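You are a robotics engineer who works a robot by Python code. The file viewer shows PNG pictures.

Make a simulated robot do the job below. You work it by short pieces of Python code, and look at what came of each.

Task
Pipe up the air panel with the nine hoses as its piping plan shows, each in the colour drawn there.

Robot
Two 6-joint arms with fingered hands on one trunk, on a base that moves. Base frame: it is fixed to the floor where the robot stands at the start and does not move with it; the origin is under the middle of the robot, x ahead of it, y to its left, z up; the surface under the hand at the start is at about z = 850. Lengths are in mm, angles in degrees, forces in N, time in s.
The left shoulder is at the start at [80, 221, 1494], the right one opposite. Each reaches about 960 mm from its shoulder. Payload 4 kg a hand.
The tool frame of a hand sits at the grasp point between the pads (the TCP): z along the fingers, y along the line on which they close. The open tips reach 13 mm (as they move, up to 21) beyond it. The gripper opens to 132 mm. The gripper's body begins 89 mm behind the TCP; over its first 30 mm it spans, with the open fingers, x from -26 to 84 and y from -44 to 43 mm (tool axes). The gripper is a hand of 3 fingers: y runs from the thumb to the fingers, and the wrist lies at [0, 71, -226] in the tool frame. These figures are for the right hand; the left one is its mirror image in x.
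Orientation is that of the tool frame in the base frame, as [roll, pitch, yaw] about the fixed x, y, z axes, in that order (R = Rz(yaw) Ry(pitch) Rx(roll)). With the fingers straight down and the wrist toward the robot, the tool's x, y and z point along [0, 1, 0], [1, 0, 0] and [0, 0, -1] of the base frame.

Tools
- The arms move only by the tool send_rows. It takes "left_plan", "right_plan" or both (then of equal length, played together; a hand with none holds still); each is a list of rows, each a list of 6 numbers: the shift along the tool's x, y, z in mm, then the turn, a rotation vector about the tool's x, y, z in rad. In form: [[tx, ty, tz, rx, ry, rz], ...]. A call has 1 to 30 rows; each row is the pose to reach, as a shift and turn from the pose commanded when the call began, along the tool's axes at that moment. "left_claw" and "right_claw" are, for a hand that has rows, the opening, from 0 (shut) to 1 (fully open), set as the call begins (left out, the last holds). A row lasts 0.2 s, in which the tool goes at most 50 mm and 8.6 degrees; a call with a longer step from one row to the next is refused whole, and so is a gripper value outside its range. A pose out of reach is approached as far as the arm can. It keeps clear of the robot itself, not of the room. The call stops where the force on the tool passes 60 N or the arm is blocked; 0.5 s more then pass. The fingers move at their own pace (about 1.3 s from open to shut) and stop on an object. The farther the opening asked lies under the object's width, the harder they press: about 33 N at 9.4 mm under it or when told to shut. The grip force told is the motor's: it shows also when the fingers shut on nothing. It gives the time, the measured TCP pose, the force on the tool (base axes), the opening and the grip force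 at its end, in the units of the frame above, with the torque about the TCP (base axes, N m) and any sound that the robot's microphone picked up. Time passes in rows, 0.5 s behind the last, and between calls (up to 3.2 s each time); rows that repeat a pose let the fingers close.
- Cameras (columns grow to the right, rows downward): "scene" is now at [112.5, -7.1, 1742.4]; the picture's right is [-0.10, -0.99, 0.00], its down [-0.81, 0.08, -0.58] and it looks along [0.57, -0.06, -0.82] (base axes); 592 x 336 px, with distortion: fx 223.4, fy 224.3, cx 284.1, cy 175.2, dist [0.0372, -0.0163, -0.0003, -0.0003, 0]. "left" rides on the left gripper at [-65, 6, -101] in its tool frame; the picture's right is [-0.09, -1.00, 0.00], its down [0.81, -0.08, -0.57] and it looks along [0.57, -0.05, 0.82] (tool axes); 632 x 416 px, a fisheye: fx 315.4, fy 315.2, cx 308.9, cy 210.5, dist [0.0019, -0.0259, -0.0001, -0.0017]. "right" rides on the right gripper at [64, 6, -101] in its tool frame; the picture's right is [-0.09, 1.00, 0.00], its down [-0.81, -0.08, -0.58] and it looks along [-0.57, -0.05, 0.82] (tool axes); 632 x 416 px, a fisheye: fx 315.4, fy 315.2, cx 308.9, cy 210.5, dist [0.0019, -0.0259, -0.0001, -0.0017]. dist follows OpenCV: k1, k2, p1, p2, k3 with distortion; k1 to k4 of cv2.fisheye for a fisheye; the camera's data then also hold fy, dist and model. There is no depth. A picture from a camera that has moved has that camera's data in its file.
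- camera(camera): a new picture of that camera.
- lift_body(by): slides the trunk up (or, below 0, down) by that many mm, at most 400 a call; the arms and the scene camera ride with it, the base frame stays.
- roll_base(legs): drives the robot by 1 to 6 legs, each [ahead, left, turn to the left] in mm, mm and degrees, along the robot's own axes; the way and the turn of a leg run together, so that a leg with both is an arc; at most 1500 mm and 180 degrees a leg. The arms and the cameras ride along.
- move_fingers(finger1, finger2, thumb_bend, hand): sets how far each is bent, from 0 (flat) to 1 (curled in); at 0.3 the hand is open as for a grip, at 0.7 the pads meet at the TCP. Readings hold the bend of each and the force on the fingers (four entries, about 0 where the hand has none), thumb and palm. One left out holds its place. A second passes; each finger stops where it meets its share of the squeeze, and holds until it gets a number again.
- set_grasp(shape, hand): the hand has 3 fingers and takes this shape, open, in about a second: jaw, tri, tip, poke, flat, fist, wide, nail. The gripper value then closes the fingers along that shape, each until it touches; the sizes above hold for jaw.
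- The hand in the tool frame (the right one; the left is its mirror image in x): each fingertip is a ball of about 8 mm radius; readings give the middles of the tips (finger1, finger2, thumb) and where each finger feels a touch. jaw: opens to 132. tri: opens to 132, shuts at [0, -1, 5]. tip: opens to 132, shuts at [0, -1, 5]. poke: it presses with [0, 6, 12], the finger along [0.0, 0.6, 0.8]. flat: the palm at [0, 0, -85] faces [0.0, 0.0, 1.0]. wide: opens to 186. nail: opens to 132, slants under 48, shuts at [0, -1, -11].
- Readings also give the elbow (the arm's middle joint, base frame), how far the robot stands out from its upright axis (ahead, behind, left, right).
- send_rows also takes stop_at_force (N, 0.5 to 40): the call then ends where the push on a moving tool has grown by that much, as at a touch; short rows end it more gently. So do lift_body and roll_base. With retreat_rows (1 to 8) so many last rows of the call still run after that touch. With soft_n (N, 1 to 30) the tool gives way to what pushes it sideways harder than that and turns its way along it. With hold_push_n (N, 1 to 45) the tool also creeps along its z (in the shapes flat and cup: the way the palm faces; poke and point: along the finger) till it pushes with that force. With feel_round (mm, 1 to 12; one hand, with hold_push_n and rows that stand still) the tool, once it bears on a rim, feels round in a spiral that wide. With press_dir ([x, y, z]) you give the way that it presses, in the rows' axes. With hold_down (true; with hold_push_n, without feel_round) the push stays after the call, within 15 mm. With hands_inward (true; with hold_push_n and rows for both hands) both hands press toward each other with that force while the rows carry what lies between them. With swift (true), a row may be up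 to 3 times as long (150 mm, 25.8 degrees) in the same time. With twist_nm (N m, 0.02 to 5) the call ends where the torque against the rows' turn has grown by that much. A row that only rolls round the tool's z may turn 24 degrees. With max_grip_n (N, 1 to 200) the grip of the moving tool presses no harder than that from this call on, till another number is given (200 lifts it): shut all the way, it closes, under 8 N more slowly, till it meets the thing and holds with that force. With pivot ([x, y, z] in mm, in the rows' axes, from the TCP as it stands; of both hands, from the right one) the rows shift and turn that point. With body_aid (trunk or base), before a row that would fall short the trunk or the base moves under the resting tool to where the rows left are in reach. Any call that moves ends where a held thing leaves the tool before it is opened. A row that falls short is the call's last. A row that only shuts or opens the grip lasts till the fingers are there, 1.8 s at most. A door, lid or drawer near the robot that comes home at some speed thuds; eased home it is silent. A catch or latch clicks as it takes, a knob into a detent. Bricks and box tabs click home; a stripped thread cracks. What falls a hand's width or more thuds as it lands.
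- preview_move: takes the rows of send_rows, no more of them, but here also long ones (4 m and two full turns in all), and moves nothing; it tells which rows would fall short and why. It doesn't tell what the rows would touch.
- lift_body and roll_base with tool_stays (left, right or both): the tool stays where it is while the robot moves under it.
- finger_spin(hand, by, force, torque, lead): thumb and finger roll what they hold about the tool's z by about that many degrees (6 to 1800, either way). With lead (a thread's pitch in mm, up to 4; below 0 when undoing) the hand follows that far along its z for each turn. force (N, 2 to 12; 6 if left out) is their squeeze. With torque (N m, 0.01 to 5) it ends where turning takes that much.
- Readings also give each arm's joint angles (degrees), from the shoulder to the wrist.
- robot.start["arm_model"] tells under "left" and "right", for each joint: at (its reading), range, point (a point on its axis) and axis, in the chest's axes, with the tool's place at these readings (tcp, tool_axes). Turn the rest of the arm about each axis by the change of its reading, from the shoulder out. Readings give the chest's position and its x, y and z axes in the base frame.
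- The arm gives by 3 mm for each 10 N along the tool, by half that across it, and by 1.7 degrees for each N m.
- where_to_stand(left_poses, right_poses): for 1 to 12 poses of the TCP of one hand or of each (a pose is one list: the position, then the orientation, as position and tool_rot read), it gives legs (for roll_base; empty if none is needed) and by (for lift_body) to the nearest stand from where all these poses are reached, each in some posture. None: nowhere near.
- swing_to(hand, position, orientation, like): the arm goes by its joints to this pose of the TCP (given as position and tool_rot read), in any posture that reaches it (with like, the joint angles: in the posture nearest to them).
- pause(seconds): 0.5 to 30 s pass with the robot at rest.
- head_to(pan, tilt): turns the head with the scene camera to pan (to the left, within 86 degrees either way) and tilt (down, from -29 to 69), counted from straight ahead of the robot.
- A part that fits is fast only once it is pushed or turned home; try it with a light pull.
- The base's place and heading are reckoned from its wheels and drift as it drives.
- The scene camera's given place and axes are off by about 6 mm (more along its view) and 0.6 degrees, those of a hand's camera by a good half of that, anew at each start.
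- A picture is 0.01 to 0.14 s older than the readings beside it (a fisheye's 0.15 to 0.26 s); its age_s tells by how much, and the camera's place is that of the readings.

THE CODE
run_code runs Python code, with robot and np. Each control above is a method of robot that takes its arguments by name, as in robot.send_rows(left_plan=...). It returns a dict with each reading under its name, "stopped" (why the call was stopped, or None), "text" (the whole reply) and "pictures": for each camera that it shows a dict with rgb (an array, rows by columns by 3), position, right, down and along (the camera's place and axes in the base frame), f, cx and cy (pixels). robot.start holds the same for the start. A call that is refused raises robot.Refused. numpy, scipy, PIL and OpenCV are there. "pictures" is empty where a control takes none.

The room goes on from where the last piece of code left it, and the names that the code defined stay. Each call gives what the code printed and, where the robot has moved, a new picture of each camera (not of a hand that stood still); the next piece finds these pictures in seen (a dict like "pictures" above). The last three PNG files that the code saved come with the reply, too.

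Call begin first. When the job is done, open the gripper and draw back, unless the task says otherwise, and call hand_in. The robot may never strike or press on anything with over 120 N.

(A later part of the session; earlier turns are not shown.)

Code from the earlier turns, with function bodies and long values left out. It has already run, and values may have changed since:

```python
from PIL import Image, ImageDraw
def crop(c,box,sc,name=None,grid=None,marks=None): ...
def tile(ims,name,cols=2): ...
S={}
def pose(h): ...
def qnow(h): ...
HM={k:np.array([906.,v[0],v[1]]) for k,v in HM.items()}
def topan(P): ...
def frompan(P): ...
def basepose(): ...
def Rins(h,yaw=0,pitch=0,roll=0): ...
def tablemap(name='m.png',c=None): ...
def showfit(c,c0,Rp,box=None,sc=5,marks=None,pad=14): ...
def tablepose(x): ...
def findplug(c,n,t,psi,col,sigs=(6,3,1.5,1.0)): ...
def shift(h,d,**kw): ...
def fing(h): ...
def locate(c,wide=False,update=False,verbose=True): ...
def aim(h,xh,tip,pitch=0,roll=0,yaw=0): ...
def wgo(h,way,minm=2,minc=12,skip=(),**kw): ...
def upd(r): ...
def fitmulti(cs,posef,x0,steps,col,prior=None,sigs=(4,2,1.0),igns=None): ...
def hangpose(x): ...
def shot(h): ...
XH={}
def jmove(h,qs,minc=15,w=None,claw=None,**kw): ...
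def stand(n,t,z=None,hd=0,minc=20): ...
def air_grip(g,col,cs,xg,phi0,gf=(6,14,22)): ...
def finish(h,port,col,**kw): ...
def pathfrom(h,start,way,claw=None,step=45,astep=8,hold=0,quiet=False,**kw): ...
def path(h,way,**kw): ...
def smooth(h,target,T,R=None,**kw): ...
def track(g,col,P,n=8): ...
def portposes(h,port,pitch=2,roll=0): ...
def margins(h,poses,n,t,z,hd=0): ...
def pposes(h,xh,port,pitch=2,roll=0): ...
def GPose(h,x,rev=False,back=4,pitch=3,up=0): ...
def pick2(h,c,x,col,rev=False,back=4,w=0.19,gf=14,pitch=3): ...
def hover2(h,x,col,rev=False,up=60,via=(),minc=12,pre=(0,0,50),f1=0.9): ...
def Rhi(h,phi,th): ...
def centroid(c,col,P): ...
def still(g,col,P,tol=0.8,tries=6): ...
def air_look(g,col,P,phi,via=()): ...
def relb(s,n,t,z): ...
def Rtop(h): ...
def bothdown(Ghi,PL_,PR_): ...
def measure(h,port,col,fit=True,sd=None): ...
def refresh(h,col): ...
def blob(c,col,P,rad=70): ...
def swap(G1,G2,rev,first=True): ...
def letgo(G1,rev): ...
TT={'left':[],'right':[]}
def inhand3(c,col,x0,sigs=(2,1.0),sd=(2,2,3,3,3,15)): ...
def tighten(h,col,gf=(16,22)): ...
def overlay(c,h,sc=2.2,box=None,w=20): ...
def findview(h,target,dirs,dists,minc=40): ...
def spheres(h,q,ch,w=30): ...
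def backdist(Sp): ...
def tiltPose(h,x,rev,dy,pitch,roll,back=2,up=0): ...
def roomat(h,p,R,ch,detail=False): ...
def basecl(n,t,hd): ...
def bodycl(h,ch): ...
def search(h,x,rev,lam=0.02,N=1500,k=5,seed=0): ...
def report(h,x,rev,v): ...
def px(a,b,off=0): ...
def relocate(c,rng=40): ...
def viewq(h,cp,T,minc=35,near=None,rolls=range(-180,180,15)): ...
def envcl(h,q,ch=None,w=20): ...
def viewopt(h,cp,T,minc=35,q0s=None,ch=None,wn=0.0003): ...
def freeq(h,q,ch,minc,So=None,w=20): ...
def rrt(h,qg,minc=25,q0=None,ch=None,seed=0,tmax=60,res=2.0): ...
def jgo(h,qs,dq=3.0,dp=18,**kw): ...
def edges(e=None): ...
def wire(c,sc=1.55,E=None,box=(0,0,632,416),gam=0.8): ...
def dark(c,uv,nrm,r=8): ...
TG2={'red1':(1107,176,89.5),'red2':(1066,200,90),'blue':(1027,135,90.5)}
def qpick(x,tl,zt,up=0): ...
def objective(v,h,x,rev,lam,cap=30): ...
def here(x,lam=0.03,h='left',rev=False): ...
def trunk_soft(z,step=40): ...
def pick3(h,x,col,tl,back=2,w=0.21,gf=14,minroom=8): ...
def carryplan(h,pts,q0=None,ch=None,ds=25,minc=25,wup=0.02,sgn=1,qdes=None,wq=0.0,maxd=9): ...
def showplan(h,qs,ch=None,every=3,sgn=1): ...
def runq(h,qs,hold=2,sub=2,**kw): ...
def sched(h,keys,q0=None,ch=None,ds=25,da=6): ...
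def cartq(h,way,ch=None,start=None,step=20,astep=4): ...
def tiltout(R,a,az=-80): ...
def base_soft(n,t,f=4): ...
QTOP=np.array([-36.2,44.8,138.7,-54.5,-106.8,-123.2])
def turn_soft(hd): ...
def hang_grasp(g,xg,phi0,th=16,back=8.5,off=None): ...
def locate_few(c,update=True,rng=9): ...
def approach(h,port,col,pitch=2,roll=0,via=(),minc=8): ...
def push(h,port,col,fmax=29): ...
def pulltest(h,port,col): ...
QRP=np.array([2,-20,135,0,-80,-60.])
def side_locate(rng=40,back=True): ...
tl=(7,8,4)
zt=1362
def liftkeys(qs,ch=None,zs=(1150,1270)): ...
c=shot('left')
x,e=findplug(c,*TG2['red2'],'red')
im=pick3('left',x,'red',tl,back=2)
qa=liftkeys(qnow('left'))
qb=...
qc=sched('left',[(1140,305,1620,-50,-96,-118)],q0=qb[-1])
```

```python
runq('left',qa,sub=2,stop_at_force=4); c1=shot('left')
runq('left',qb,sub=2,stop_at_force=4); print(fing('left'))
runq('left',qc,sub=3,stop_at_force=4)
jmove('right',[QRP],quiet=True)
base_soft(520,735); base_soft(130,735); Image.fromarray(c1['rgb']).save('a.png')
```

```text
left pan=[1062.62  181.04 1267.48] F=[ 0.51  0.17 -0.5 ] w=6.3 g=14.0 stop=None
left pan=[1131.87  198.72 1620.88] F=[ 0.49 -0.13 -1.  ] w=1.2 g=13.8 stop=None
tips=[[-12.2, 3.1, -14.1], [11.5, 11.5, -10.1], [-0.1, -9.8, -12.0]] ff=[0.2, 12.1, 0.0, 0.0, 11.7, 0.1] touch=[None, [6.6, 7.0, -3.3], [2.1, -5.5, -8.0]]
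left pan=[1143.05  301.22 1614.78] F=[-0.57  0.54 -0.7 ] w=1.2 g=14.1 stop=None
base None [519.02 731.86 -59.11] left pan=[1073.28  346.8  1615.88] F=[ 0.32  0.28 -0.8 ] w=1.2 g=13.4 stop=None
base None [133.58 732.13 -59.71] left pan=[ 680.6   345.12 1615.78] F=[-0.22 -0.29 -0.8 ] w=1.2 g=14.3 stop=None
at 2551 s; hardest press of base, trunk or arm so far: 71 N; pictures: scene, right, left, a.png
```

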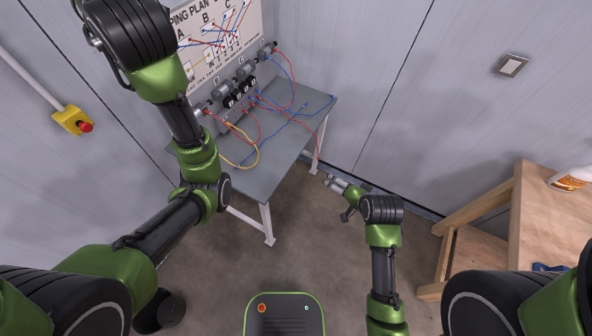

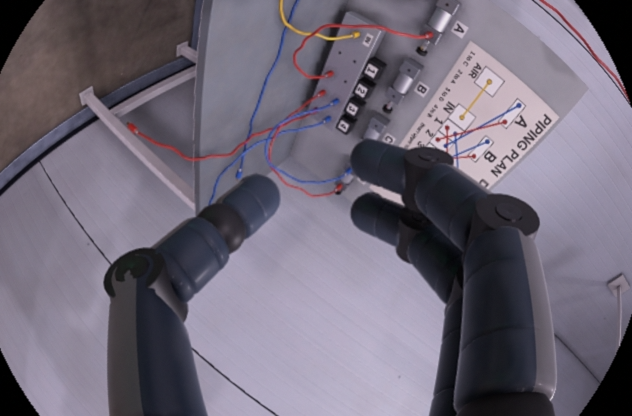

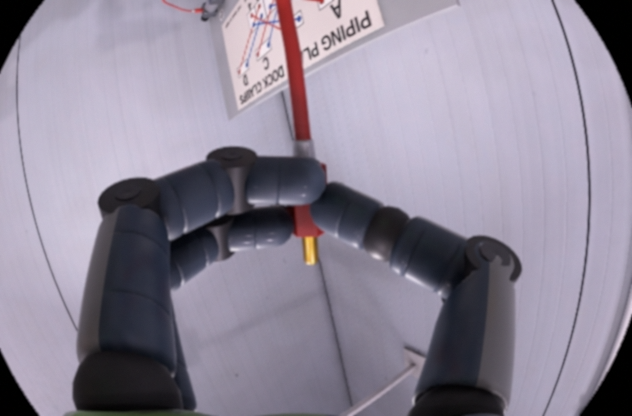

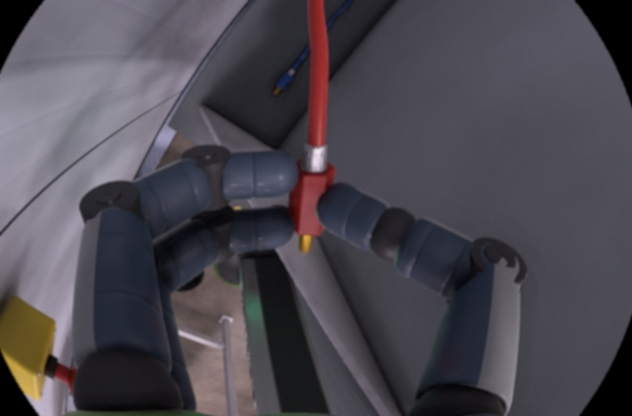

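```python
ims=[]
for i in range(2):
    c=shot('left'); ims.append(crop(c,[250,110,370,280],5)); print(fing('left'),S['left_grip_width'])
    if i==0: upd(robot.pause(seconds=8))
tile(ims,'a.png')
```

```text
tips=[[-12.2, 3.1, -14.1], [11.5, 11.5, -10.1], [-0.1, -9.8, -12.0]] ff=[0.1, 12.1, 0.1, 0.0, 11.7, 0.0] touch=[None, [6.7, 6.6, -3.2], [2.3, -5.2, -8.1]] 1.2
tips=[[-12.2, 3.1, -14.1], [11.5, 11.5, -10.1], [-0.1, -9.8, -12.0]] ff=[0.3, 12.2, 0.0, 0.1, 11.7, 0.0] touch=[None, [6.5, 7.1, -3.1], [2.4, -5.4, -8.4]] 1.2
at 2560 s; hardest press of base, trunk or arm so far: 71 N; pictures: scene, a.png
```

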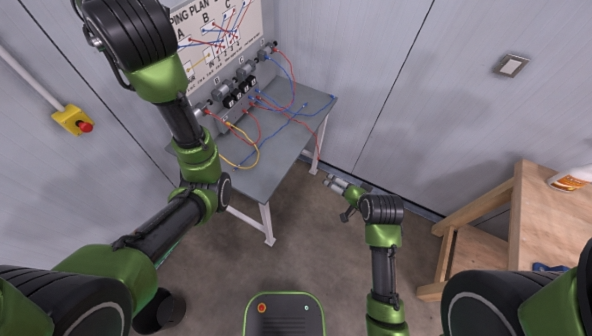

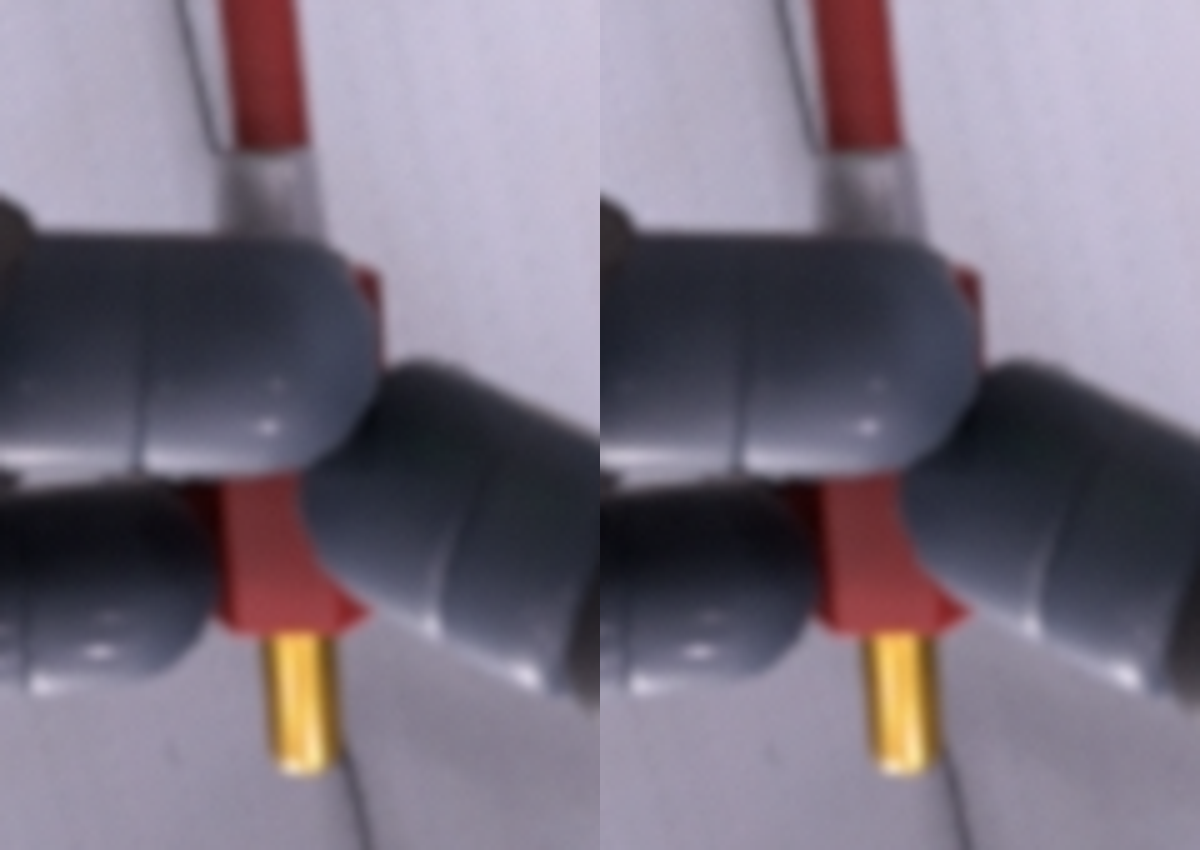

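```python
turn_soft(-1.5); print(fing('left'))
jgo('left',[QTOP],dq=1.5,dp=12)
base_soft(120,-65); print(fing('left'))
c=shot('right'); c2=relocate(c,48); print(basepose())
```

```text
base None [134.95 730.04  -2.11]
tips=[[-12.2, 3.1, -14.1], [11.5, 11.5, -10.1], [-0.1, -9.8, -12.0]] ff=[0.1, 11.9, 0.0, 0.0, 11.8, 0.0] touch=[None, [7.0, 6.6, -3.1], [1.8, -5.7, -7.8]]
base None [126.28 -80.83  -0.91] left pan=[ 673.38  -64.74 1591.58] F=[-0.06 -1.    0.1 ] w=1.2 g=14.4 stop=None
tips=[[-12.2, 3.1, -14.1], [11.5, 11.5, -10.1], [-0.1, -9.8, -12.0]] ff=[0.0, 12.0, 0.0, 0.0, 11.8, 0.1] touch=[None, [7.6, 6.7, -2.5], [2.1, -5.5, -8.4]]
coarse (np.int64(6), array([ 2.13, -2.63,  0.39, -0.01, -0.01,  0.73]))
locate ['BL', 'BR', 'CL', '1U', '2U', '1L'] x [-0.21  0.1   0.41 -0.02 -0.02 -0.02] err 0.1
[126.06 -89.42  -0.2 ]
at 2591 s; hardest press of base, trunk or arm so far: 71 N; pictures: scene, right, left
```

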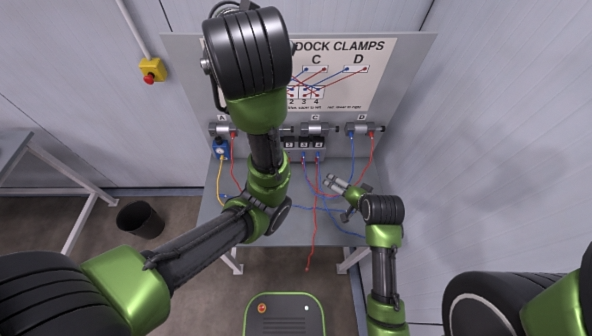

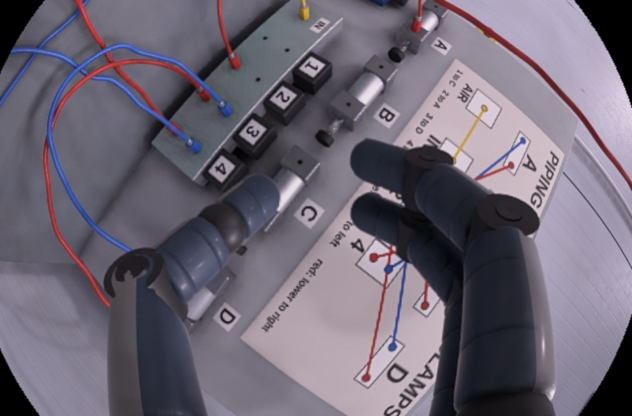

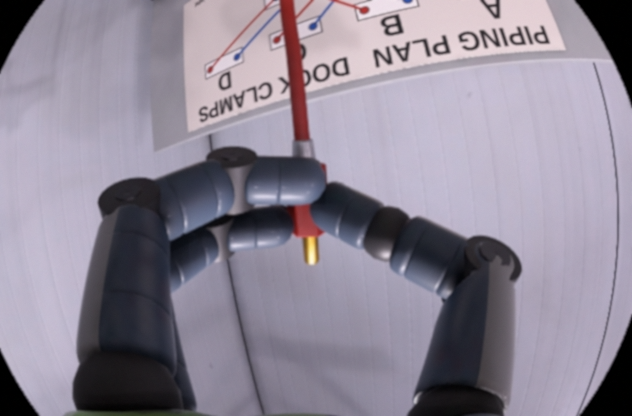

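```python
upd(robot.pause(seconds=25))
P=topan(pose('left')[0])+[-25,25,-598]; print(P)
cs,xg,e=air_look('right','red',P,35,via=[(600,-220,1090)])
```

```text
[647.6  -41.85 993.68]
  swing px 0.1
locate ['1U', '2U', '1L'] x [ 0.2   1.69  0.05 -0.01 -0.    0.05] err 0.08
locate ['1U', '2U', '1L'] x [-0.64  1.02  0.    0.   -0.   -0.24] err 0.04
hang [659.62 -54.66 986.15   0.26  -0.55  57.93] 0.192
at 2628 s; hardest press of base, trunk or arm so far: 71 N; pictures: scene, right, a.png
```

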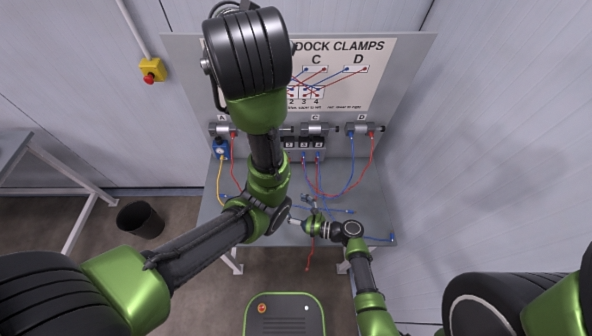

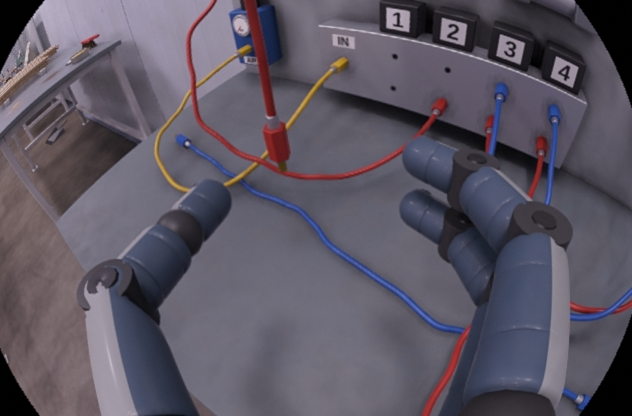

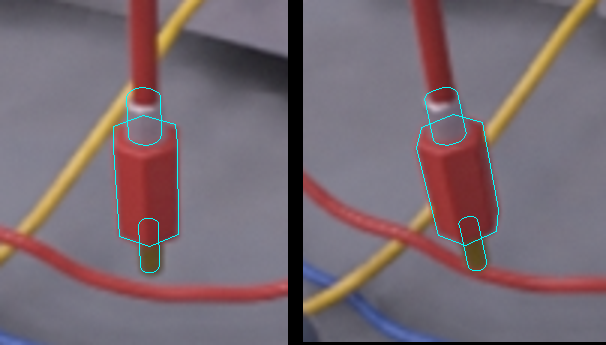

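```python
src=open('lib25.py').read(); src=src[src.index('def air_grip'):].replace('assert e<0.2','assert e<0.26'); open('lib55.py','w').write(src); exec(src)
im=air_grip('right','red',cs,xg,38,gf=(6,11)); im.save('b.png')
```

```text
phi 32 [-14.  -4.  73.  91. -57.  -9.] 45
margin (45.3, array([656., -57., 993.]), array([-14.,  -5.,  74.,  90., -57.,  -9.])) clear (131, 'table', 49, array([656., -57., 993.])) jump 5
  [660.05 -56.24 985.21   0.11  -0.14  61.97] 0.169
  [659.87 -55.72 985.39   0.3   -0.6   63.63] 0.106 off [-0.38 -0.2  -0.17]
  grip 6 [  6.52   2.15  -5.55  -4.6  -17.63  30.25] 0.126
  grip 11 [  6.4    2.28  -5.3   -4.76 -18.63  30.1 ] 0.138
right pan=[658.58 -56.26 992.48] F=[ 0.41  0.18 -0.2 ] w=8.4 g=10.4 stop=None tips=[[12.1, 13.0, 4.7], [-11.2, 15.6, 4.7], [0.1, -10.0, 4.2]] ff=[3.9, 5.6, 0.1, 0.1, 10.4, 0.1] touch=[[9.8, 8.2, 2.2], [-10.2, 9.0, 5.1], [0.4, -3.9, 3.9]]
at 2636 s; hardest press of base, trunk or arm so far: 71 N; pictures: scene, right, b.png
```

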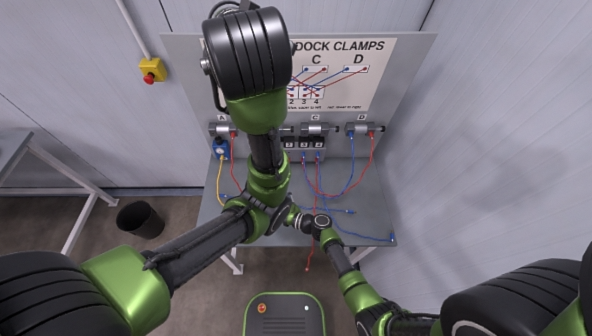

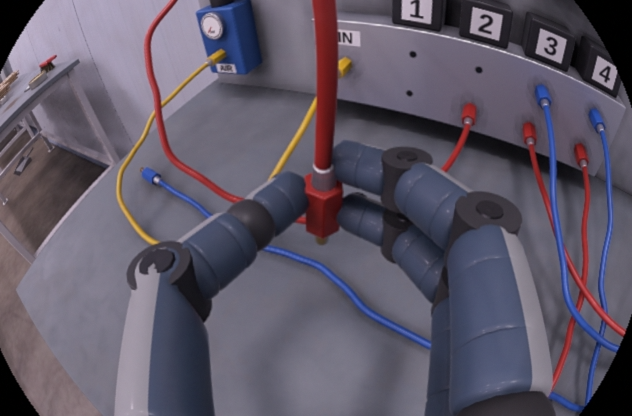

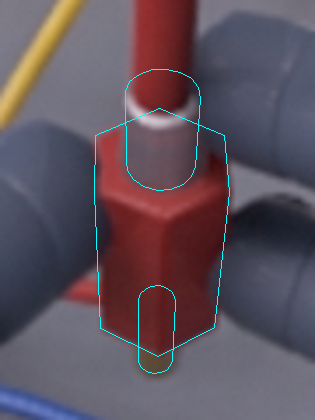

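```python
swap('left','right',False); TT['right'].clear(); refresh('right','red'); print(fing('left'))
letgo('left',False)
upd(robot.pause(seconds=25))
P=topan(pose('right')[0])+[-45,-22,-594]; print(P)
cs,xg,e=air_look('left','red',P,-35)
```

```text
left pan=[ 646.22   61.5  1090.58] F=[ 0.37 -0.52  0.2 ] w=1.1 g=14.1 stop=None right pan=[ 673.8  -112.69 1587.38] F=[-0.27  0.61  0.7 ] w=8.2 g=10.9 stop=None
right xh [  8.63   2.45  -7.64  -6.76 -19.37  27.55] 0.162 [[10.3, 9.7, 3.1], [-11.8, 9.2, 4.0], [-1.4, -4.3, 4.3]]
tips=[[-11.7, 2.5, -14.8], [11.5, 11.5, -10.1], [0.4, -9.4, -10.6]] ff=[2.0, 12.2, 0.1, 0.0, 11.8, 0.1] touch=[[-7.7, 5.3, -7.3], [6.6, 6.3, -3.6], [1.3, -5.0, -8.7]]
[ 629.79 -134.93  992.78]
  swing px 0.0
locate ['1U', '2U', '1L'] x [-2.21 -0.12  0.23  0.   -0.04 -0.08] err 0.07
locate ['1U', '2U', '1L'] x [ 0.   -0.96  0.08  0.   -0.01  0.03] err 0.04
hang [ 620.21 -134.68  997.01   -3.66   10.88  -36.14] 0.137
at 2714 s; hardest press of base, trunk or arm so far: 71 N; pictures: scene, right, left, a.png
```

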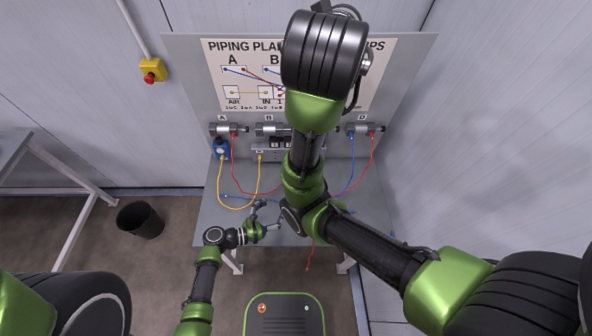

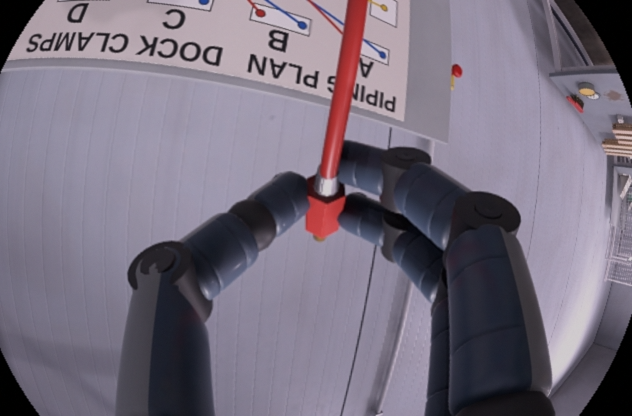

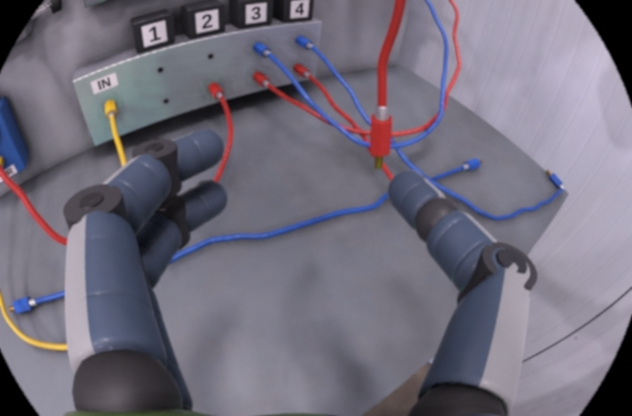

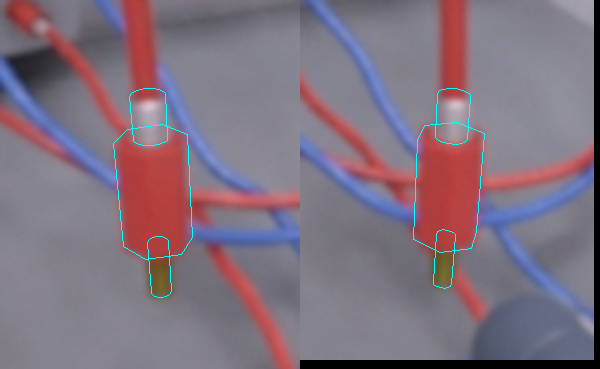

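```python
src='''
def refit(g,col,xg):
    cd=shot(g); cd=locate(cd,wide=True,verbose=False) or cd
    x2,e=fitmulti([cd],hangpose,xg,[.4,.4,.4,1.5,1.5,4],col,prior=lambda x:(x-xg)/[1,1,1,1,1,10],sigs=(2,1),igns=[cd['fm']]); return cd,x2,e
'''
open('lib56.py','w').write(src); exec(src)
im=air_grip('left','red',cs,xg,-40,gf=(6,11)); im.save('b.png')
```

```text
phi -55 [ -6.   2.  67.  83. -89.  -0.] 26
margin (19.7, array([ 594.,  -91., 1020.]), array([  0.,  -4.,  77.,  82., -95.,   3.])) clear (150, 'table', 49, array([ 619., -131., 1004.])) jump 5
  [ 619.63 -133.88  996.15   -4.01   10.61  -44.71] 0.11
  [ 620.12 -134.19  997.02   -4.46   10.5   -46.87] 0.109 off [ 0.38  0.39 -1.19]
  [ 620.44 -134.52  997.8    -4.65   10.11  -47.09] 0.106 off [-0.05 -0.3  -0.53]
  grip 6 [  6.26   1.12  -5.77   5.76 -16.09  29.78] 0.104
  grip 11 [  6.18   1.07  -5.36   5.64 -17.12  20.57] 0.107
left pan=[ 617.86 -130.74 1005.48] F=[ 0.38 -0.42  0.8 ] w=6.7 g=10.9 stop=None tips=[[-11.3, 9.8, 4.3], [12.3, 10.9, 7.0], [-0.3, -12.6, 4.2]] ff=[4.6, 6.0, 0.1, 0.0, 11.4, 0.0] touch=[[-9.8, 5.5, 3.8], [11.1, 6.1, 5.6], [1.0, -6.9, 3.5]]
at 2722 s; hardest press of base, trunk or arm so far: 71 N; pictures: scene, left, b.png
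```

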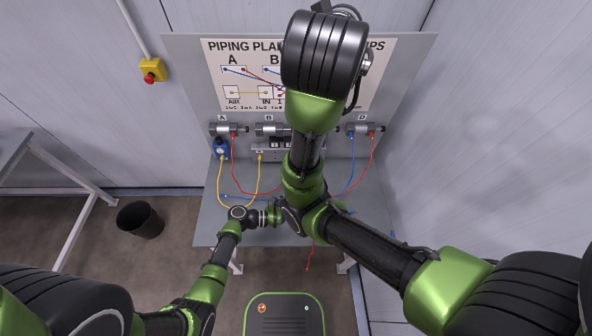

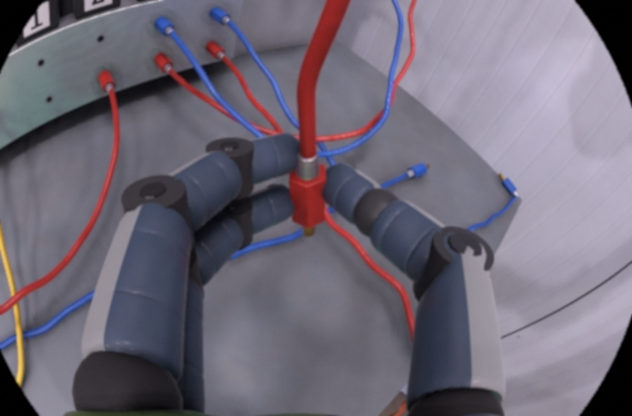

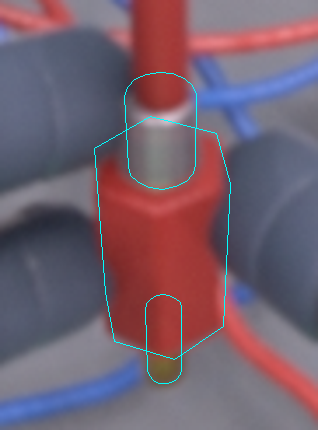

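```python
bothdown('right',(660,20,1110),(670,-340,1220))
TT['left'].clear(); XH['left'][5]=30; refresh('left','red'); refresh('right','red')
for n,t,z in[(200,-90,1500),(200,-140,1500),(190,-90,1520),(200,-60,1490)]: print(n,t,z,'1L',margins('left',portposes('left','1L',2,0),n,t,z))
for n,t,z in[(170,-90,1580),(150,0,1580),(170,60,1580),(180,120,1580)]: print(n,t,z,'CR',margins('right',portposes('right','CR'),n,t,z))
```

```text
left xh [  7.46   1.12  -6.93   5.85 -16.33  32.01] 0.147 [[-9.9, 5.4, 4.1], [10.8, 5.6, 6.3], [0.4, -6.7, 4.2]]
right xh [  9.78   2.58  -8.81  -7.62 -23.49  31.35] 0.129 [[10.2, 8.1, 1.6], [-11.7, 8.9, 5.4], [-0.9, -2.9, 4.0]]
200 -90 1500 1L [(32, 21.5), (26, 67.2), (19, 91.1), (8, 151.4)]
200 -140 1500 1L [(33, 21.5), (28, 67.3), (22, 91.1), (11, 151.5)]
190 -90 1520 1L [(20, 21.5), (30, 67.2), (23, 91.1), (11, 151.4)]
200 -60 1490 1L [(30, 21.4), (24, 67.2), (17, 91.0), (5, 151.4)]
170 -90 1580 CR [(32, 75.8), (29, 109.9), (23, 151.8), (14, 213.8)]
150 0 1580 CR [(39, 75.8), (36, 109.9), (31, 151.9), (21, 213.8)]
170 60 1580 CR [(42, 75.8), (39, 109.9), (35, 151.8), (25, 213.8)]
180 120 1580 CR [(46, 75.7), (44, 109.8), (39, 151.8), (29, 213.8)]
at 2737 s; hardest press of base, trunk or arm so far: 71 N; pictures: scene, right, left
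```

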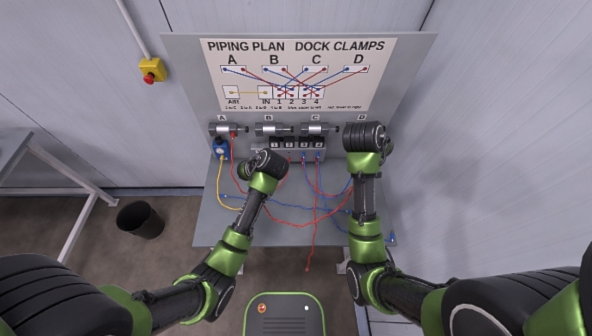

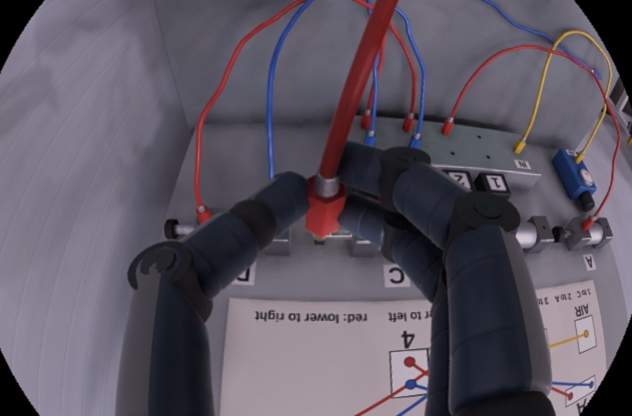

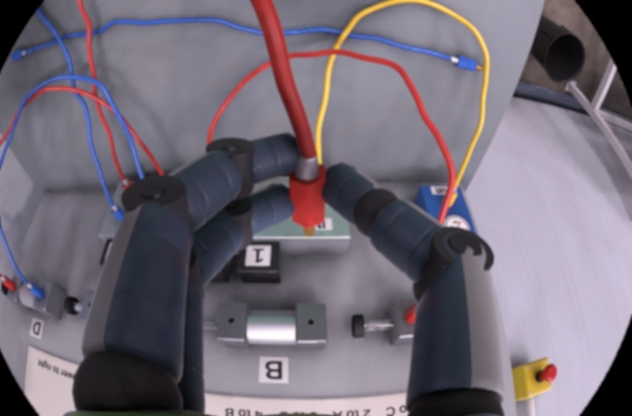

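```python
p,R=pose('left'); wgo('left',[(frompan([660,50,1110]),R)],step=30,quiet=True)
stand(175,-90)
h='right'; tighten(h,'red',gf=(16,20))
ims=approach(h,'CR','red',via=[aim(h,XH[h],HM['CR']+[-100,-20,60],2,0)]); tile(ims,'a.png')
```

```text
base None [176.63 -88.68  -0.42]
right xh [ 10.31   2.99  -8.93  -7.69 -25.01  32.8 ] 0.13 [[9.2, 8.1, 1.0], [-10.8, 10.1, 4.5], [-1.6, -2.0, 3.6]]
depth: q [-12.  24.  78. -46. -82. -77.] margin 33 room (76.3, 'parts', 21)
locate_few ['BR', 'CR', '1U', '2U'] x [ 3.36 -1.5  -0.48 -0.15  0.02  0.16] err 0.3
  align CR: err=[-12.1    1.07  -0.61] yaw/pitch=[0.47 1.9 ] xh=[ 10.59   2.93  -9.23  -7.42 -25.34  33.52] e=0.14 holes=['BR', 'CR', '1U', '2U']
  align CR: err=[-1.07 -1.27  0.03] yaw/pitch=[0.28 1.37] xh=[ 10.46   2.96  -8.94  -7.12 -25.78  34.03] e=0.15 holes=['BR', 'CR', '1U', '2U']
locate_few ['BR', 'CR', '1U', '2U'] x [ 0.07  1.62 -0.54 -0.03  0.02 -0.  ] err 0.13
  align CR: err=[-12.4   -1.25   0.11] yaw/pitch=[0.28 1.22] xh=[ 10.24   2.98  -8.67  -7.11 -25.93  33.95] e=0.14 holes=['BR', 'CR', '1U', '2U']
  align CR: err=[ 1.14  0.18 -0.76] yaw/pitch=[0.07 2.18] xh=[ 10.19   2.98  -8.53  -7.29 -25.78  34.11] e=0.14 holes=['BR', '1U', '2U']
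  align CR: err=[-0.49 -0.17  0.66] yaw/pitch=[-0.04  2.35] xh=[  9.93   2.99  -8.28  -7.41 -25.62  33.35] e=0.14 holes=['BR', '1U', '2U']
at 2749 s; hardest press of base, trunk or arm so far: 71 N; pictures: scene, right, left, a.png
```

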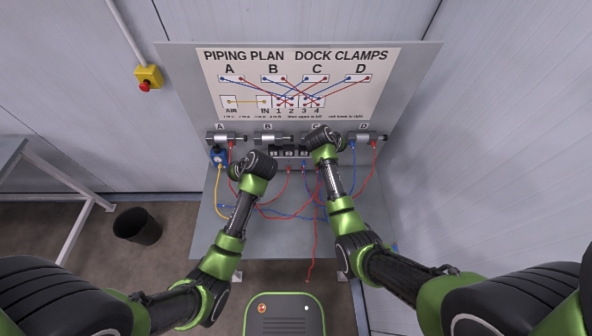

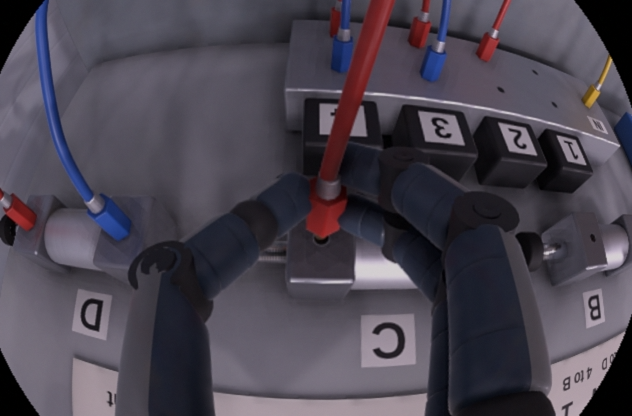

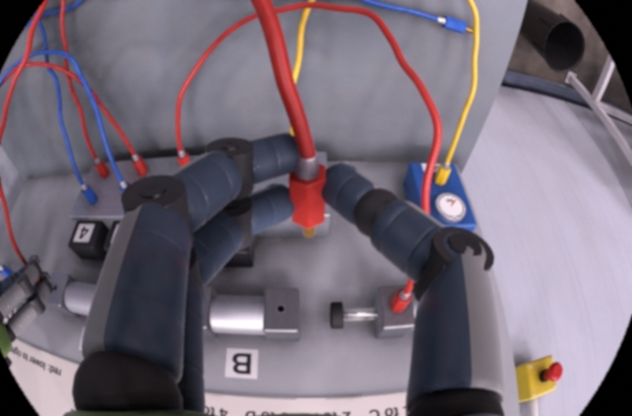

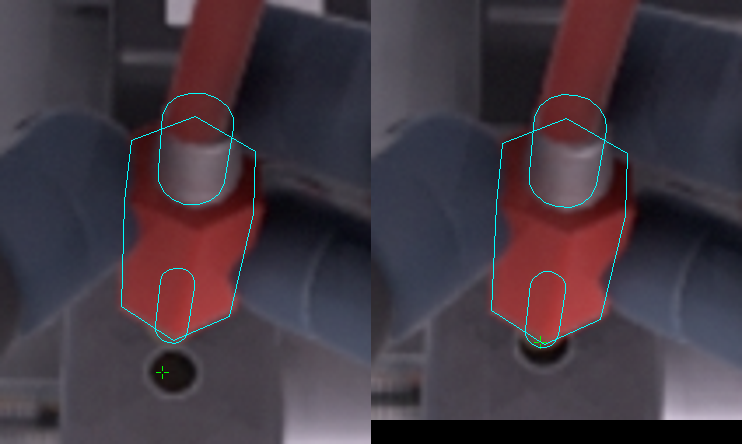

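```python
ok=finish('right','CR','red'); print(ok)
```

```text
tip=[-1.7   0.69  1.03] F=[ 0.1  0.1 -0.4] g=19.7 ff=[7.1, 10.8, 0.1, 0.0, 18.9, 0.1] 
  tip=[-1.35 -0.56  0.01] F=[ 0.5  -0.02 -0.2 ] g=19.5 ff=[6.9, 10.7, 0.1, 0.1, 18.9, 0.0] 
  tip=[ 2.9  -0.6  -0.59] F=[-0.64 -0.77 -0.6 ] g=19.3 ff=[7.1, 10.8, 0.0, 0.0, 18.9, 0.0] 
  tip=[6.32 1.12 0.48] F=[-0.69  0.23  0.  ] g=14.2 ff=[5.3, 10.0, 0.0, 0.0, 15.3, 0.0] 
  tip=[ 8.88 -0.68  1.03] F=[-4.9   2.14  1.1 ] g=19.9 ff=[6.5, 13.1, 0.1, 0.0, 18.4, 0.0] 
  tip=[11.93 -0.54  0.15] F=[-5.37  0.66  0.4 ] g=19.6 ff=[6.8, 12.6, 0.1, 0.0, 18.7, 0.0] 
  tip=[12.35 -0.77  0.47] F=[-10.22   1.9    1.4 ] g=19.5 ff=[7.2, 13.1, 0.1, 0.0, 19.0, 0.0] 
  tip=[14.31 -0.53  0.2 ] F=[-17.76   1.16  -1.  ] g=19.7 ff=[8.2, 13.3, 0.0, 0.0, 19.9, 0.0] 
  >> heard: snap
  tip=[19.06 -0.85 -0.62] F=[-15.74  -0.54  -1.2 ] g=20.0 ff=[8.2, 13.2, 0.0, 0.1, 20.7, 0.0] 
  tip=[18.23 -1.23 -0.17] F=[-3.73 -0.62  0.  ] g=20.6 ff=[7.5, 12.9, 0.0, 0.1, 20.1, 0.0] 
  tip=[18.24 -0.35 -0.76] F=[ 3.8  -0.18 -0.6 ] g=20.6 ff=[7.0, 11.3, 0.0, 0.1, 18.2, 0.0] 
pull 3.8 depth 18.2 held
  tip=[18.24 -0.33 -0.8 ] F=[ 2.08 -2.5  -1.3 ] g=19.8 ff=[7.0, 11.4, 0.0, 0.0, 19.1, 0.0] 
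seat CR (array([ 0.84, 24.71]), 0.2436581094547602)
True
at 2772 s; hardest press of base, trunk or arm so far: 71 N; pictures: scene, right, a.png
```

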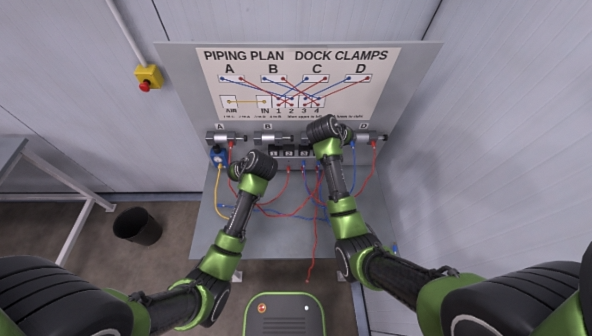

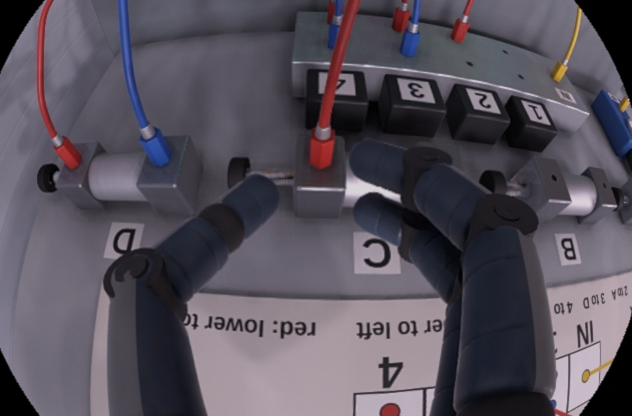

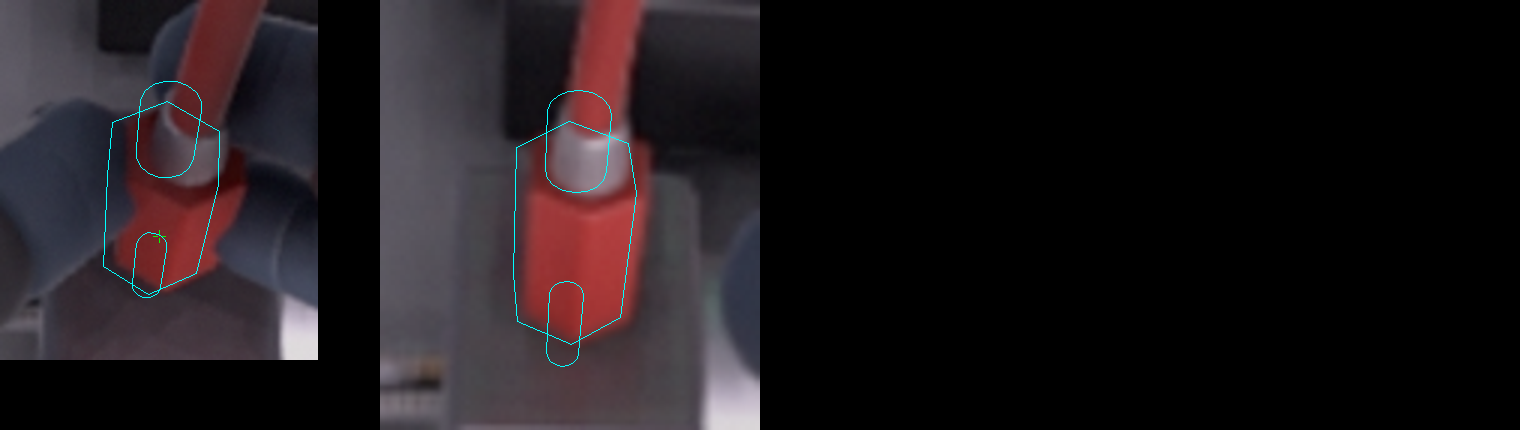

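```python
p,R=pose('right'); wgo('right',[(frompan([770,-300,1220]),R),(frompan([710,-420,1250]),Rins('right',0,30))],step=30,quiet=True)
p,R=pose('left'); wgo('left',[(frompan([730,-10,1130]),R)],step=30,quiet=True)
stand(200,-100,1500)
h='left'; tighten(h,'red')
ims=approach(h,'1L','red',via=[aim(h,XH[h],HM['1L']+[-80,10,90],2,0)]); tile(ims,'a.png')
```

```text
base None [198.78 -98.81   0.04]
left xh [  8.     0.72  -6.75   6.37 -16.69  33.81] 0.073 [[-9.9, 5.7, 2.9], [10.4, 6.1, 4.8], [0.0, -6.7, 3.3]]
depth: q [-24.  34.  46. -46. -82. -58.] margin 33 room (22.1, 'parts', 49)
locate_few ['1U', '1L'] x [-0.21 -0.84 -0.37  0.    0.01 -0.  ] err 0.04
  align 1L: err=[-14.96  -1.24  -0.77] yaw/pitch=[0.44 0.53] xh=[  8.31   0.7   -7.     6.85 -18.05  32.07] e=0.08 holes=['1U', '1L']
  align 1L: err=[ 0.67 -0.06  0.04] yaw/pitch=[0.2  2.27] xh=[  8.47   0.52  -7.16   7.07 -17.9   34.72] e=0.07 holes=['1U', '1L']
locate_few ['1U', '1L'] x [-0.3   0.06 -0.53 -0.04  0.01  0.  ] err 0.07
  align 1L: err=[-10.34  -0.04   0.03] yaw/pitch=[0.2  2.34] xh=[  8.5    0.53  -7.24   7.07 -17.84  35.68] e=0.07 holes=['1U', '1L']
  align 1L: err=[-2.12  0.82  1.21] yaw/pitch=[0.52 2.11] xh=[  8.51   0.47  -7.15   7.4  -17.56  35.68] e=0.07 holes=['1U']
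  align 1L: err=[ 1.23 -0.68 -0.65] yaw/pitch=[-0.34  2.13] xh=[  8.46   0.49  -7.06   7.41 -17.57  35.03] e=0.07 holes=['1U']
at 2788 s; hardest press of base, trunk or arm so far: 71 N; pictures: scene, right, left, a.png
```

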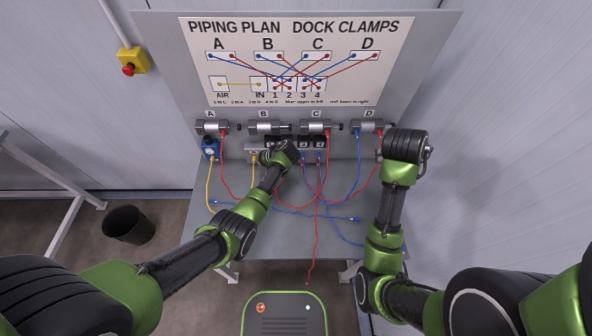

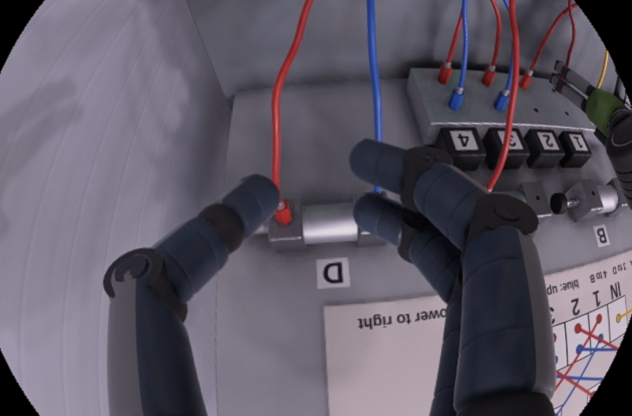

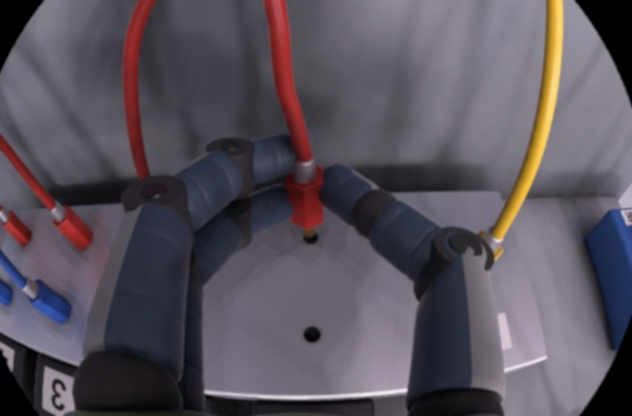

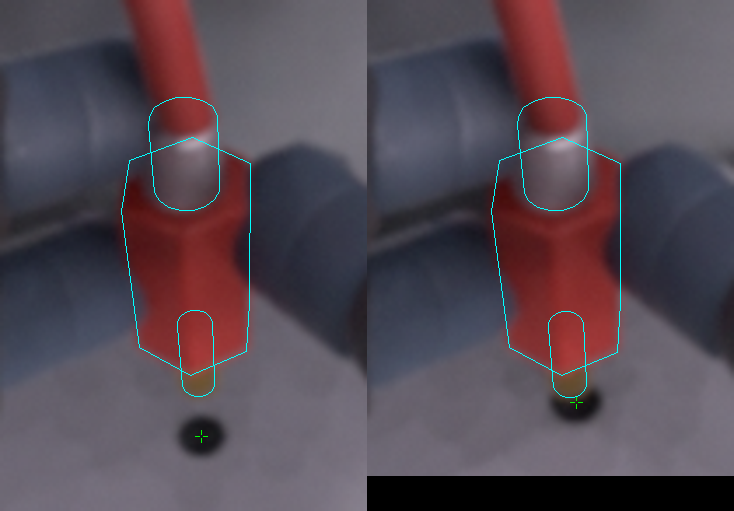

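```python
ok=finish('left','1L','red'); print(ok)
```

```text
tip=[-1.83  0.28 -0.47] F=[ 0.1 -0.1 -0.8] g=22.0 ff=[9.9, 12.9, 0.0, 0.0, 23.0, 0.0] 
  tip=[ 0.29 -0.49 -0.51] F=[-0.2  -0.09 -0.8 ] g=21.8 ff=[10.0, 12.9, 0.1, 0.0, 23.1, 0.0] 
  tip=[ 1.98 -0.33  0.79] F=[-1.66  0.78 -0.7 ] g=22.4 ff=[9.6, 12.8, 0.1, 0.0, 22.9, 0.0] 
  tip=[ 5.8  -0.12  0.06] F=[-3.28  0.46 -1.1 ] g=22.1 ff=[9.8, 13.0, 0.0, 0.0, 22.9, 0.1] 
  tip=[8.79 0.04 0.52] F=[-3.32 -0.24 -1.1 ] g=21.5 ff=[9.9, 12.8, 0.1, 0.0, 22.8, 0.1] 
  tip=[10.6   0.27 -0.05] F=[-11.23  -0.36  -1.  ] g=21.7 ff=[11.8, 13.2, 0.0, 0.0, 23.5, 0.1] 
  tip=[12.51  0.35 -0.54] F=[-16.63  -0.2   -0.4 ] g=22.0 ff=[13.1, 13.4, 0.0, 0.1, 23.5, 0.0] 
  >> heard: snap
  tip=[16.44  0.28 -0.82] F=[-15.13  -0.17   0.8 ] g=21.9 ff=[12.8, 13.2, 0.1, 0.1, 24.3, 0.0] 
  tip=[16.17  0.32 -0.47] F=[-4.27  0.81 -1.4 ] g=22.2 ff=[10.8, 12.7, 0.0, 0.0, 23.6, 0.0] 
  tip=[15.65  0.05  0.18] F=[ 4.31  2.19 -3.5 ] g=21.8 ff=[9.5, 12.1, 0.0, 0.0, 23.0, 0.0] 
pull 4.3 depth 15.7 held
  tip=[15.85  0.1   0.01] F=[-0.43 -0.58 -1.4 ] g=22.3 ff=[9.6, 12.6, 0.0, 0.0, 22.6, 0.0] 
seat 1L (array([ 1.23, 37.  ]), 0.14193984719700575)
True
at 2810 s; hardest press of base, trunk or arm so far: 71 N; pictures: scene, left, a.png
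```

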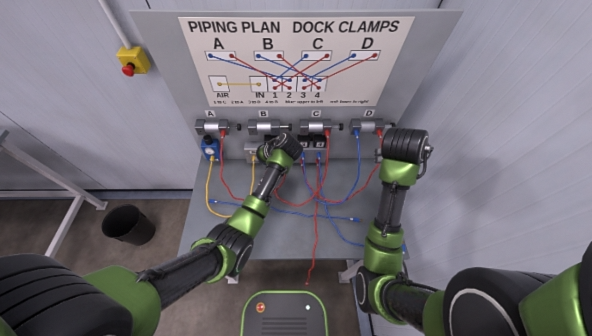

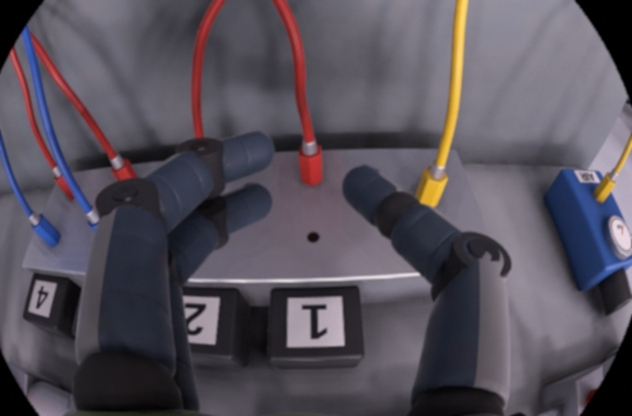

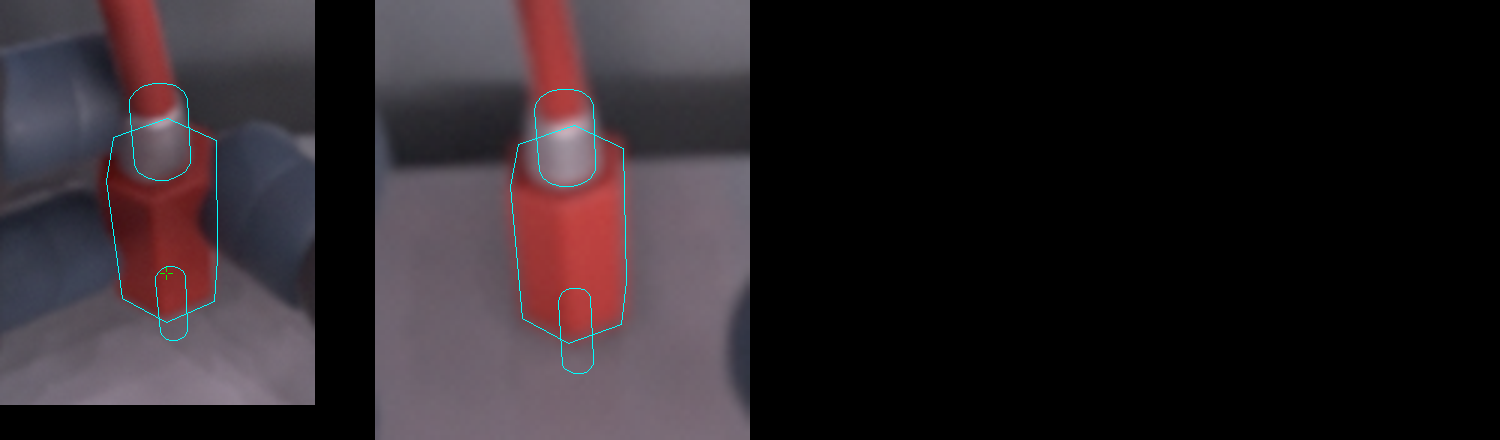

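```python
src=open('lib39.py').read().replace("(x[2]+1.0+th[2]+","(x[2]+0.5+th[2]+"); open('lib39.py','w').write(src); exec(src)
p,R=pose('left'); wgo('left',[(frompan([790,-30,1060]),R),(frompan([740,20,1130]),R),(frompan([720,170,1200]),Rins('left',-10,25))],step=30,quiet=True)
stand(110,0,1580)
c=tablemap()
```

```text
margin (0.5, array([ 740.,   20., 1130.]), array([ -24.,   14.,  117.,  -52., -114.,  -96.])) clear (61, 'parts', 7, array([825., -41., 997.])) jump 6
Traceback (most recent call last):
  File "code245", line 2, in <module>
    p,R=pose('left'); wgo('left',[(frompan([790,-30,1060]),R),(frompan([740,20,1130]),R),(frompan([720,170,1200]),Rins('left',-10,25))],step=30,quiet=True)
                      ~~~^^^^^^^^^^^^^^^^^^^^^^^^^^^^^^^^^^^^^^^^^^^^^^^^^^^^^^^^^^^^^^^^^^^^^^^^^^^^^^^^^^^^^^^^^^^^^^^^^^^^^^^^^^^^^^^^^^^^^^^^^^^^^^^^^^
  File "code66", line 5, in wgo
    wcheck(h,way,skip=tuple(skip)+('own',)); raise RuntimeError('path check failed')
                                             ^^^^^^^^^^^^^^^^^^^^^^^^^^^^^^^^^^^^^^^
RuntimeError: path check failed
at 2810 s; hardest press of base, trunk or arm so far: 71 N; pictures: none, as the robot has not moved
```

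```python
p,R=pose('left'); wgo('left',[(frompan([795,-30,1060]),Rins('left',-10,28)),(frompan([750,20,1140]),Rins('left',-12,35)),(frompan([730,170,1200]),Rins('left',-10,30))],step=30,quiet=True)
stand(110,0,1580)
c=tablemap()
```

```text
base None [109.45   2.67  -0.47]
at 2817 s; hardest press of base, trunk or arm so far: 71 N; pictures: scene, right, left, m.png
```

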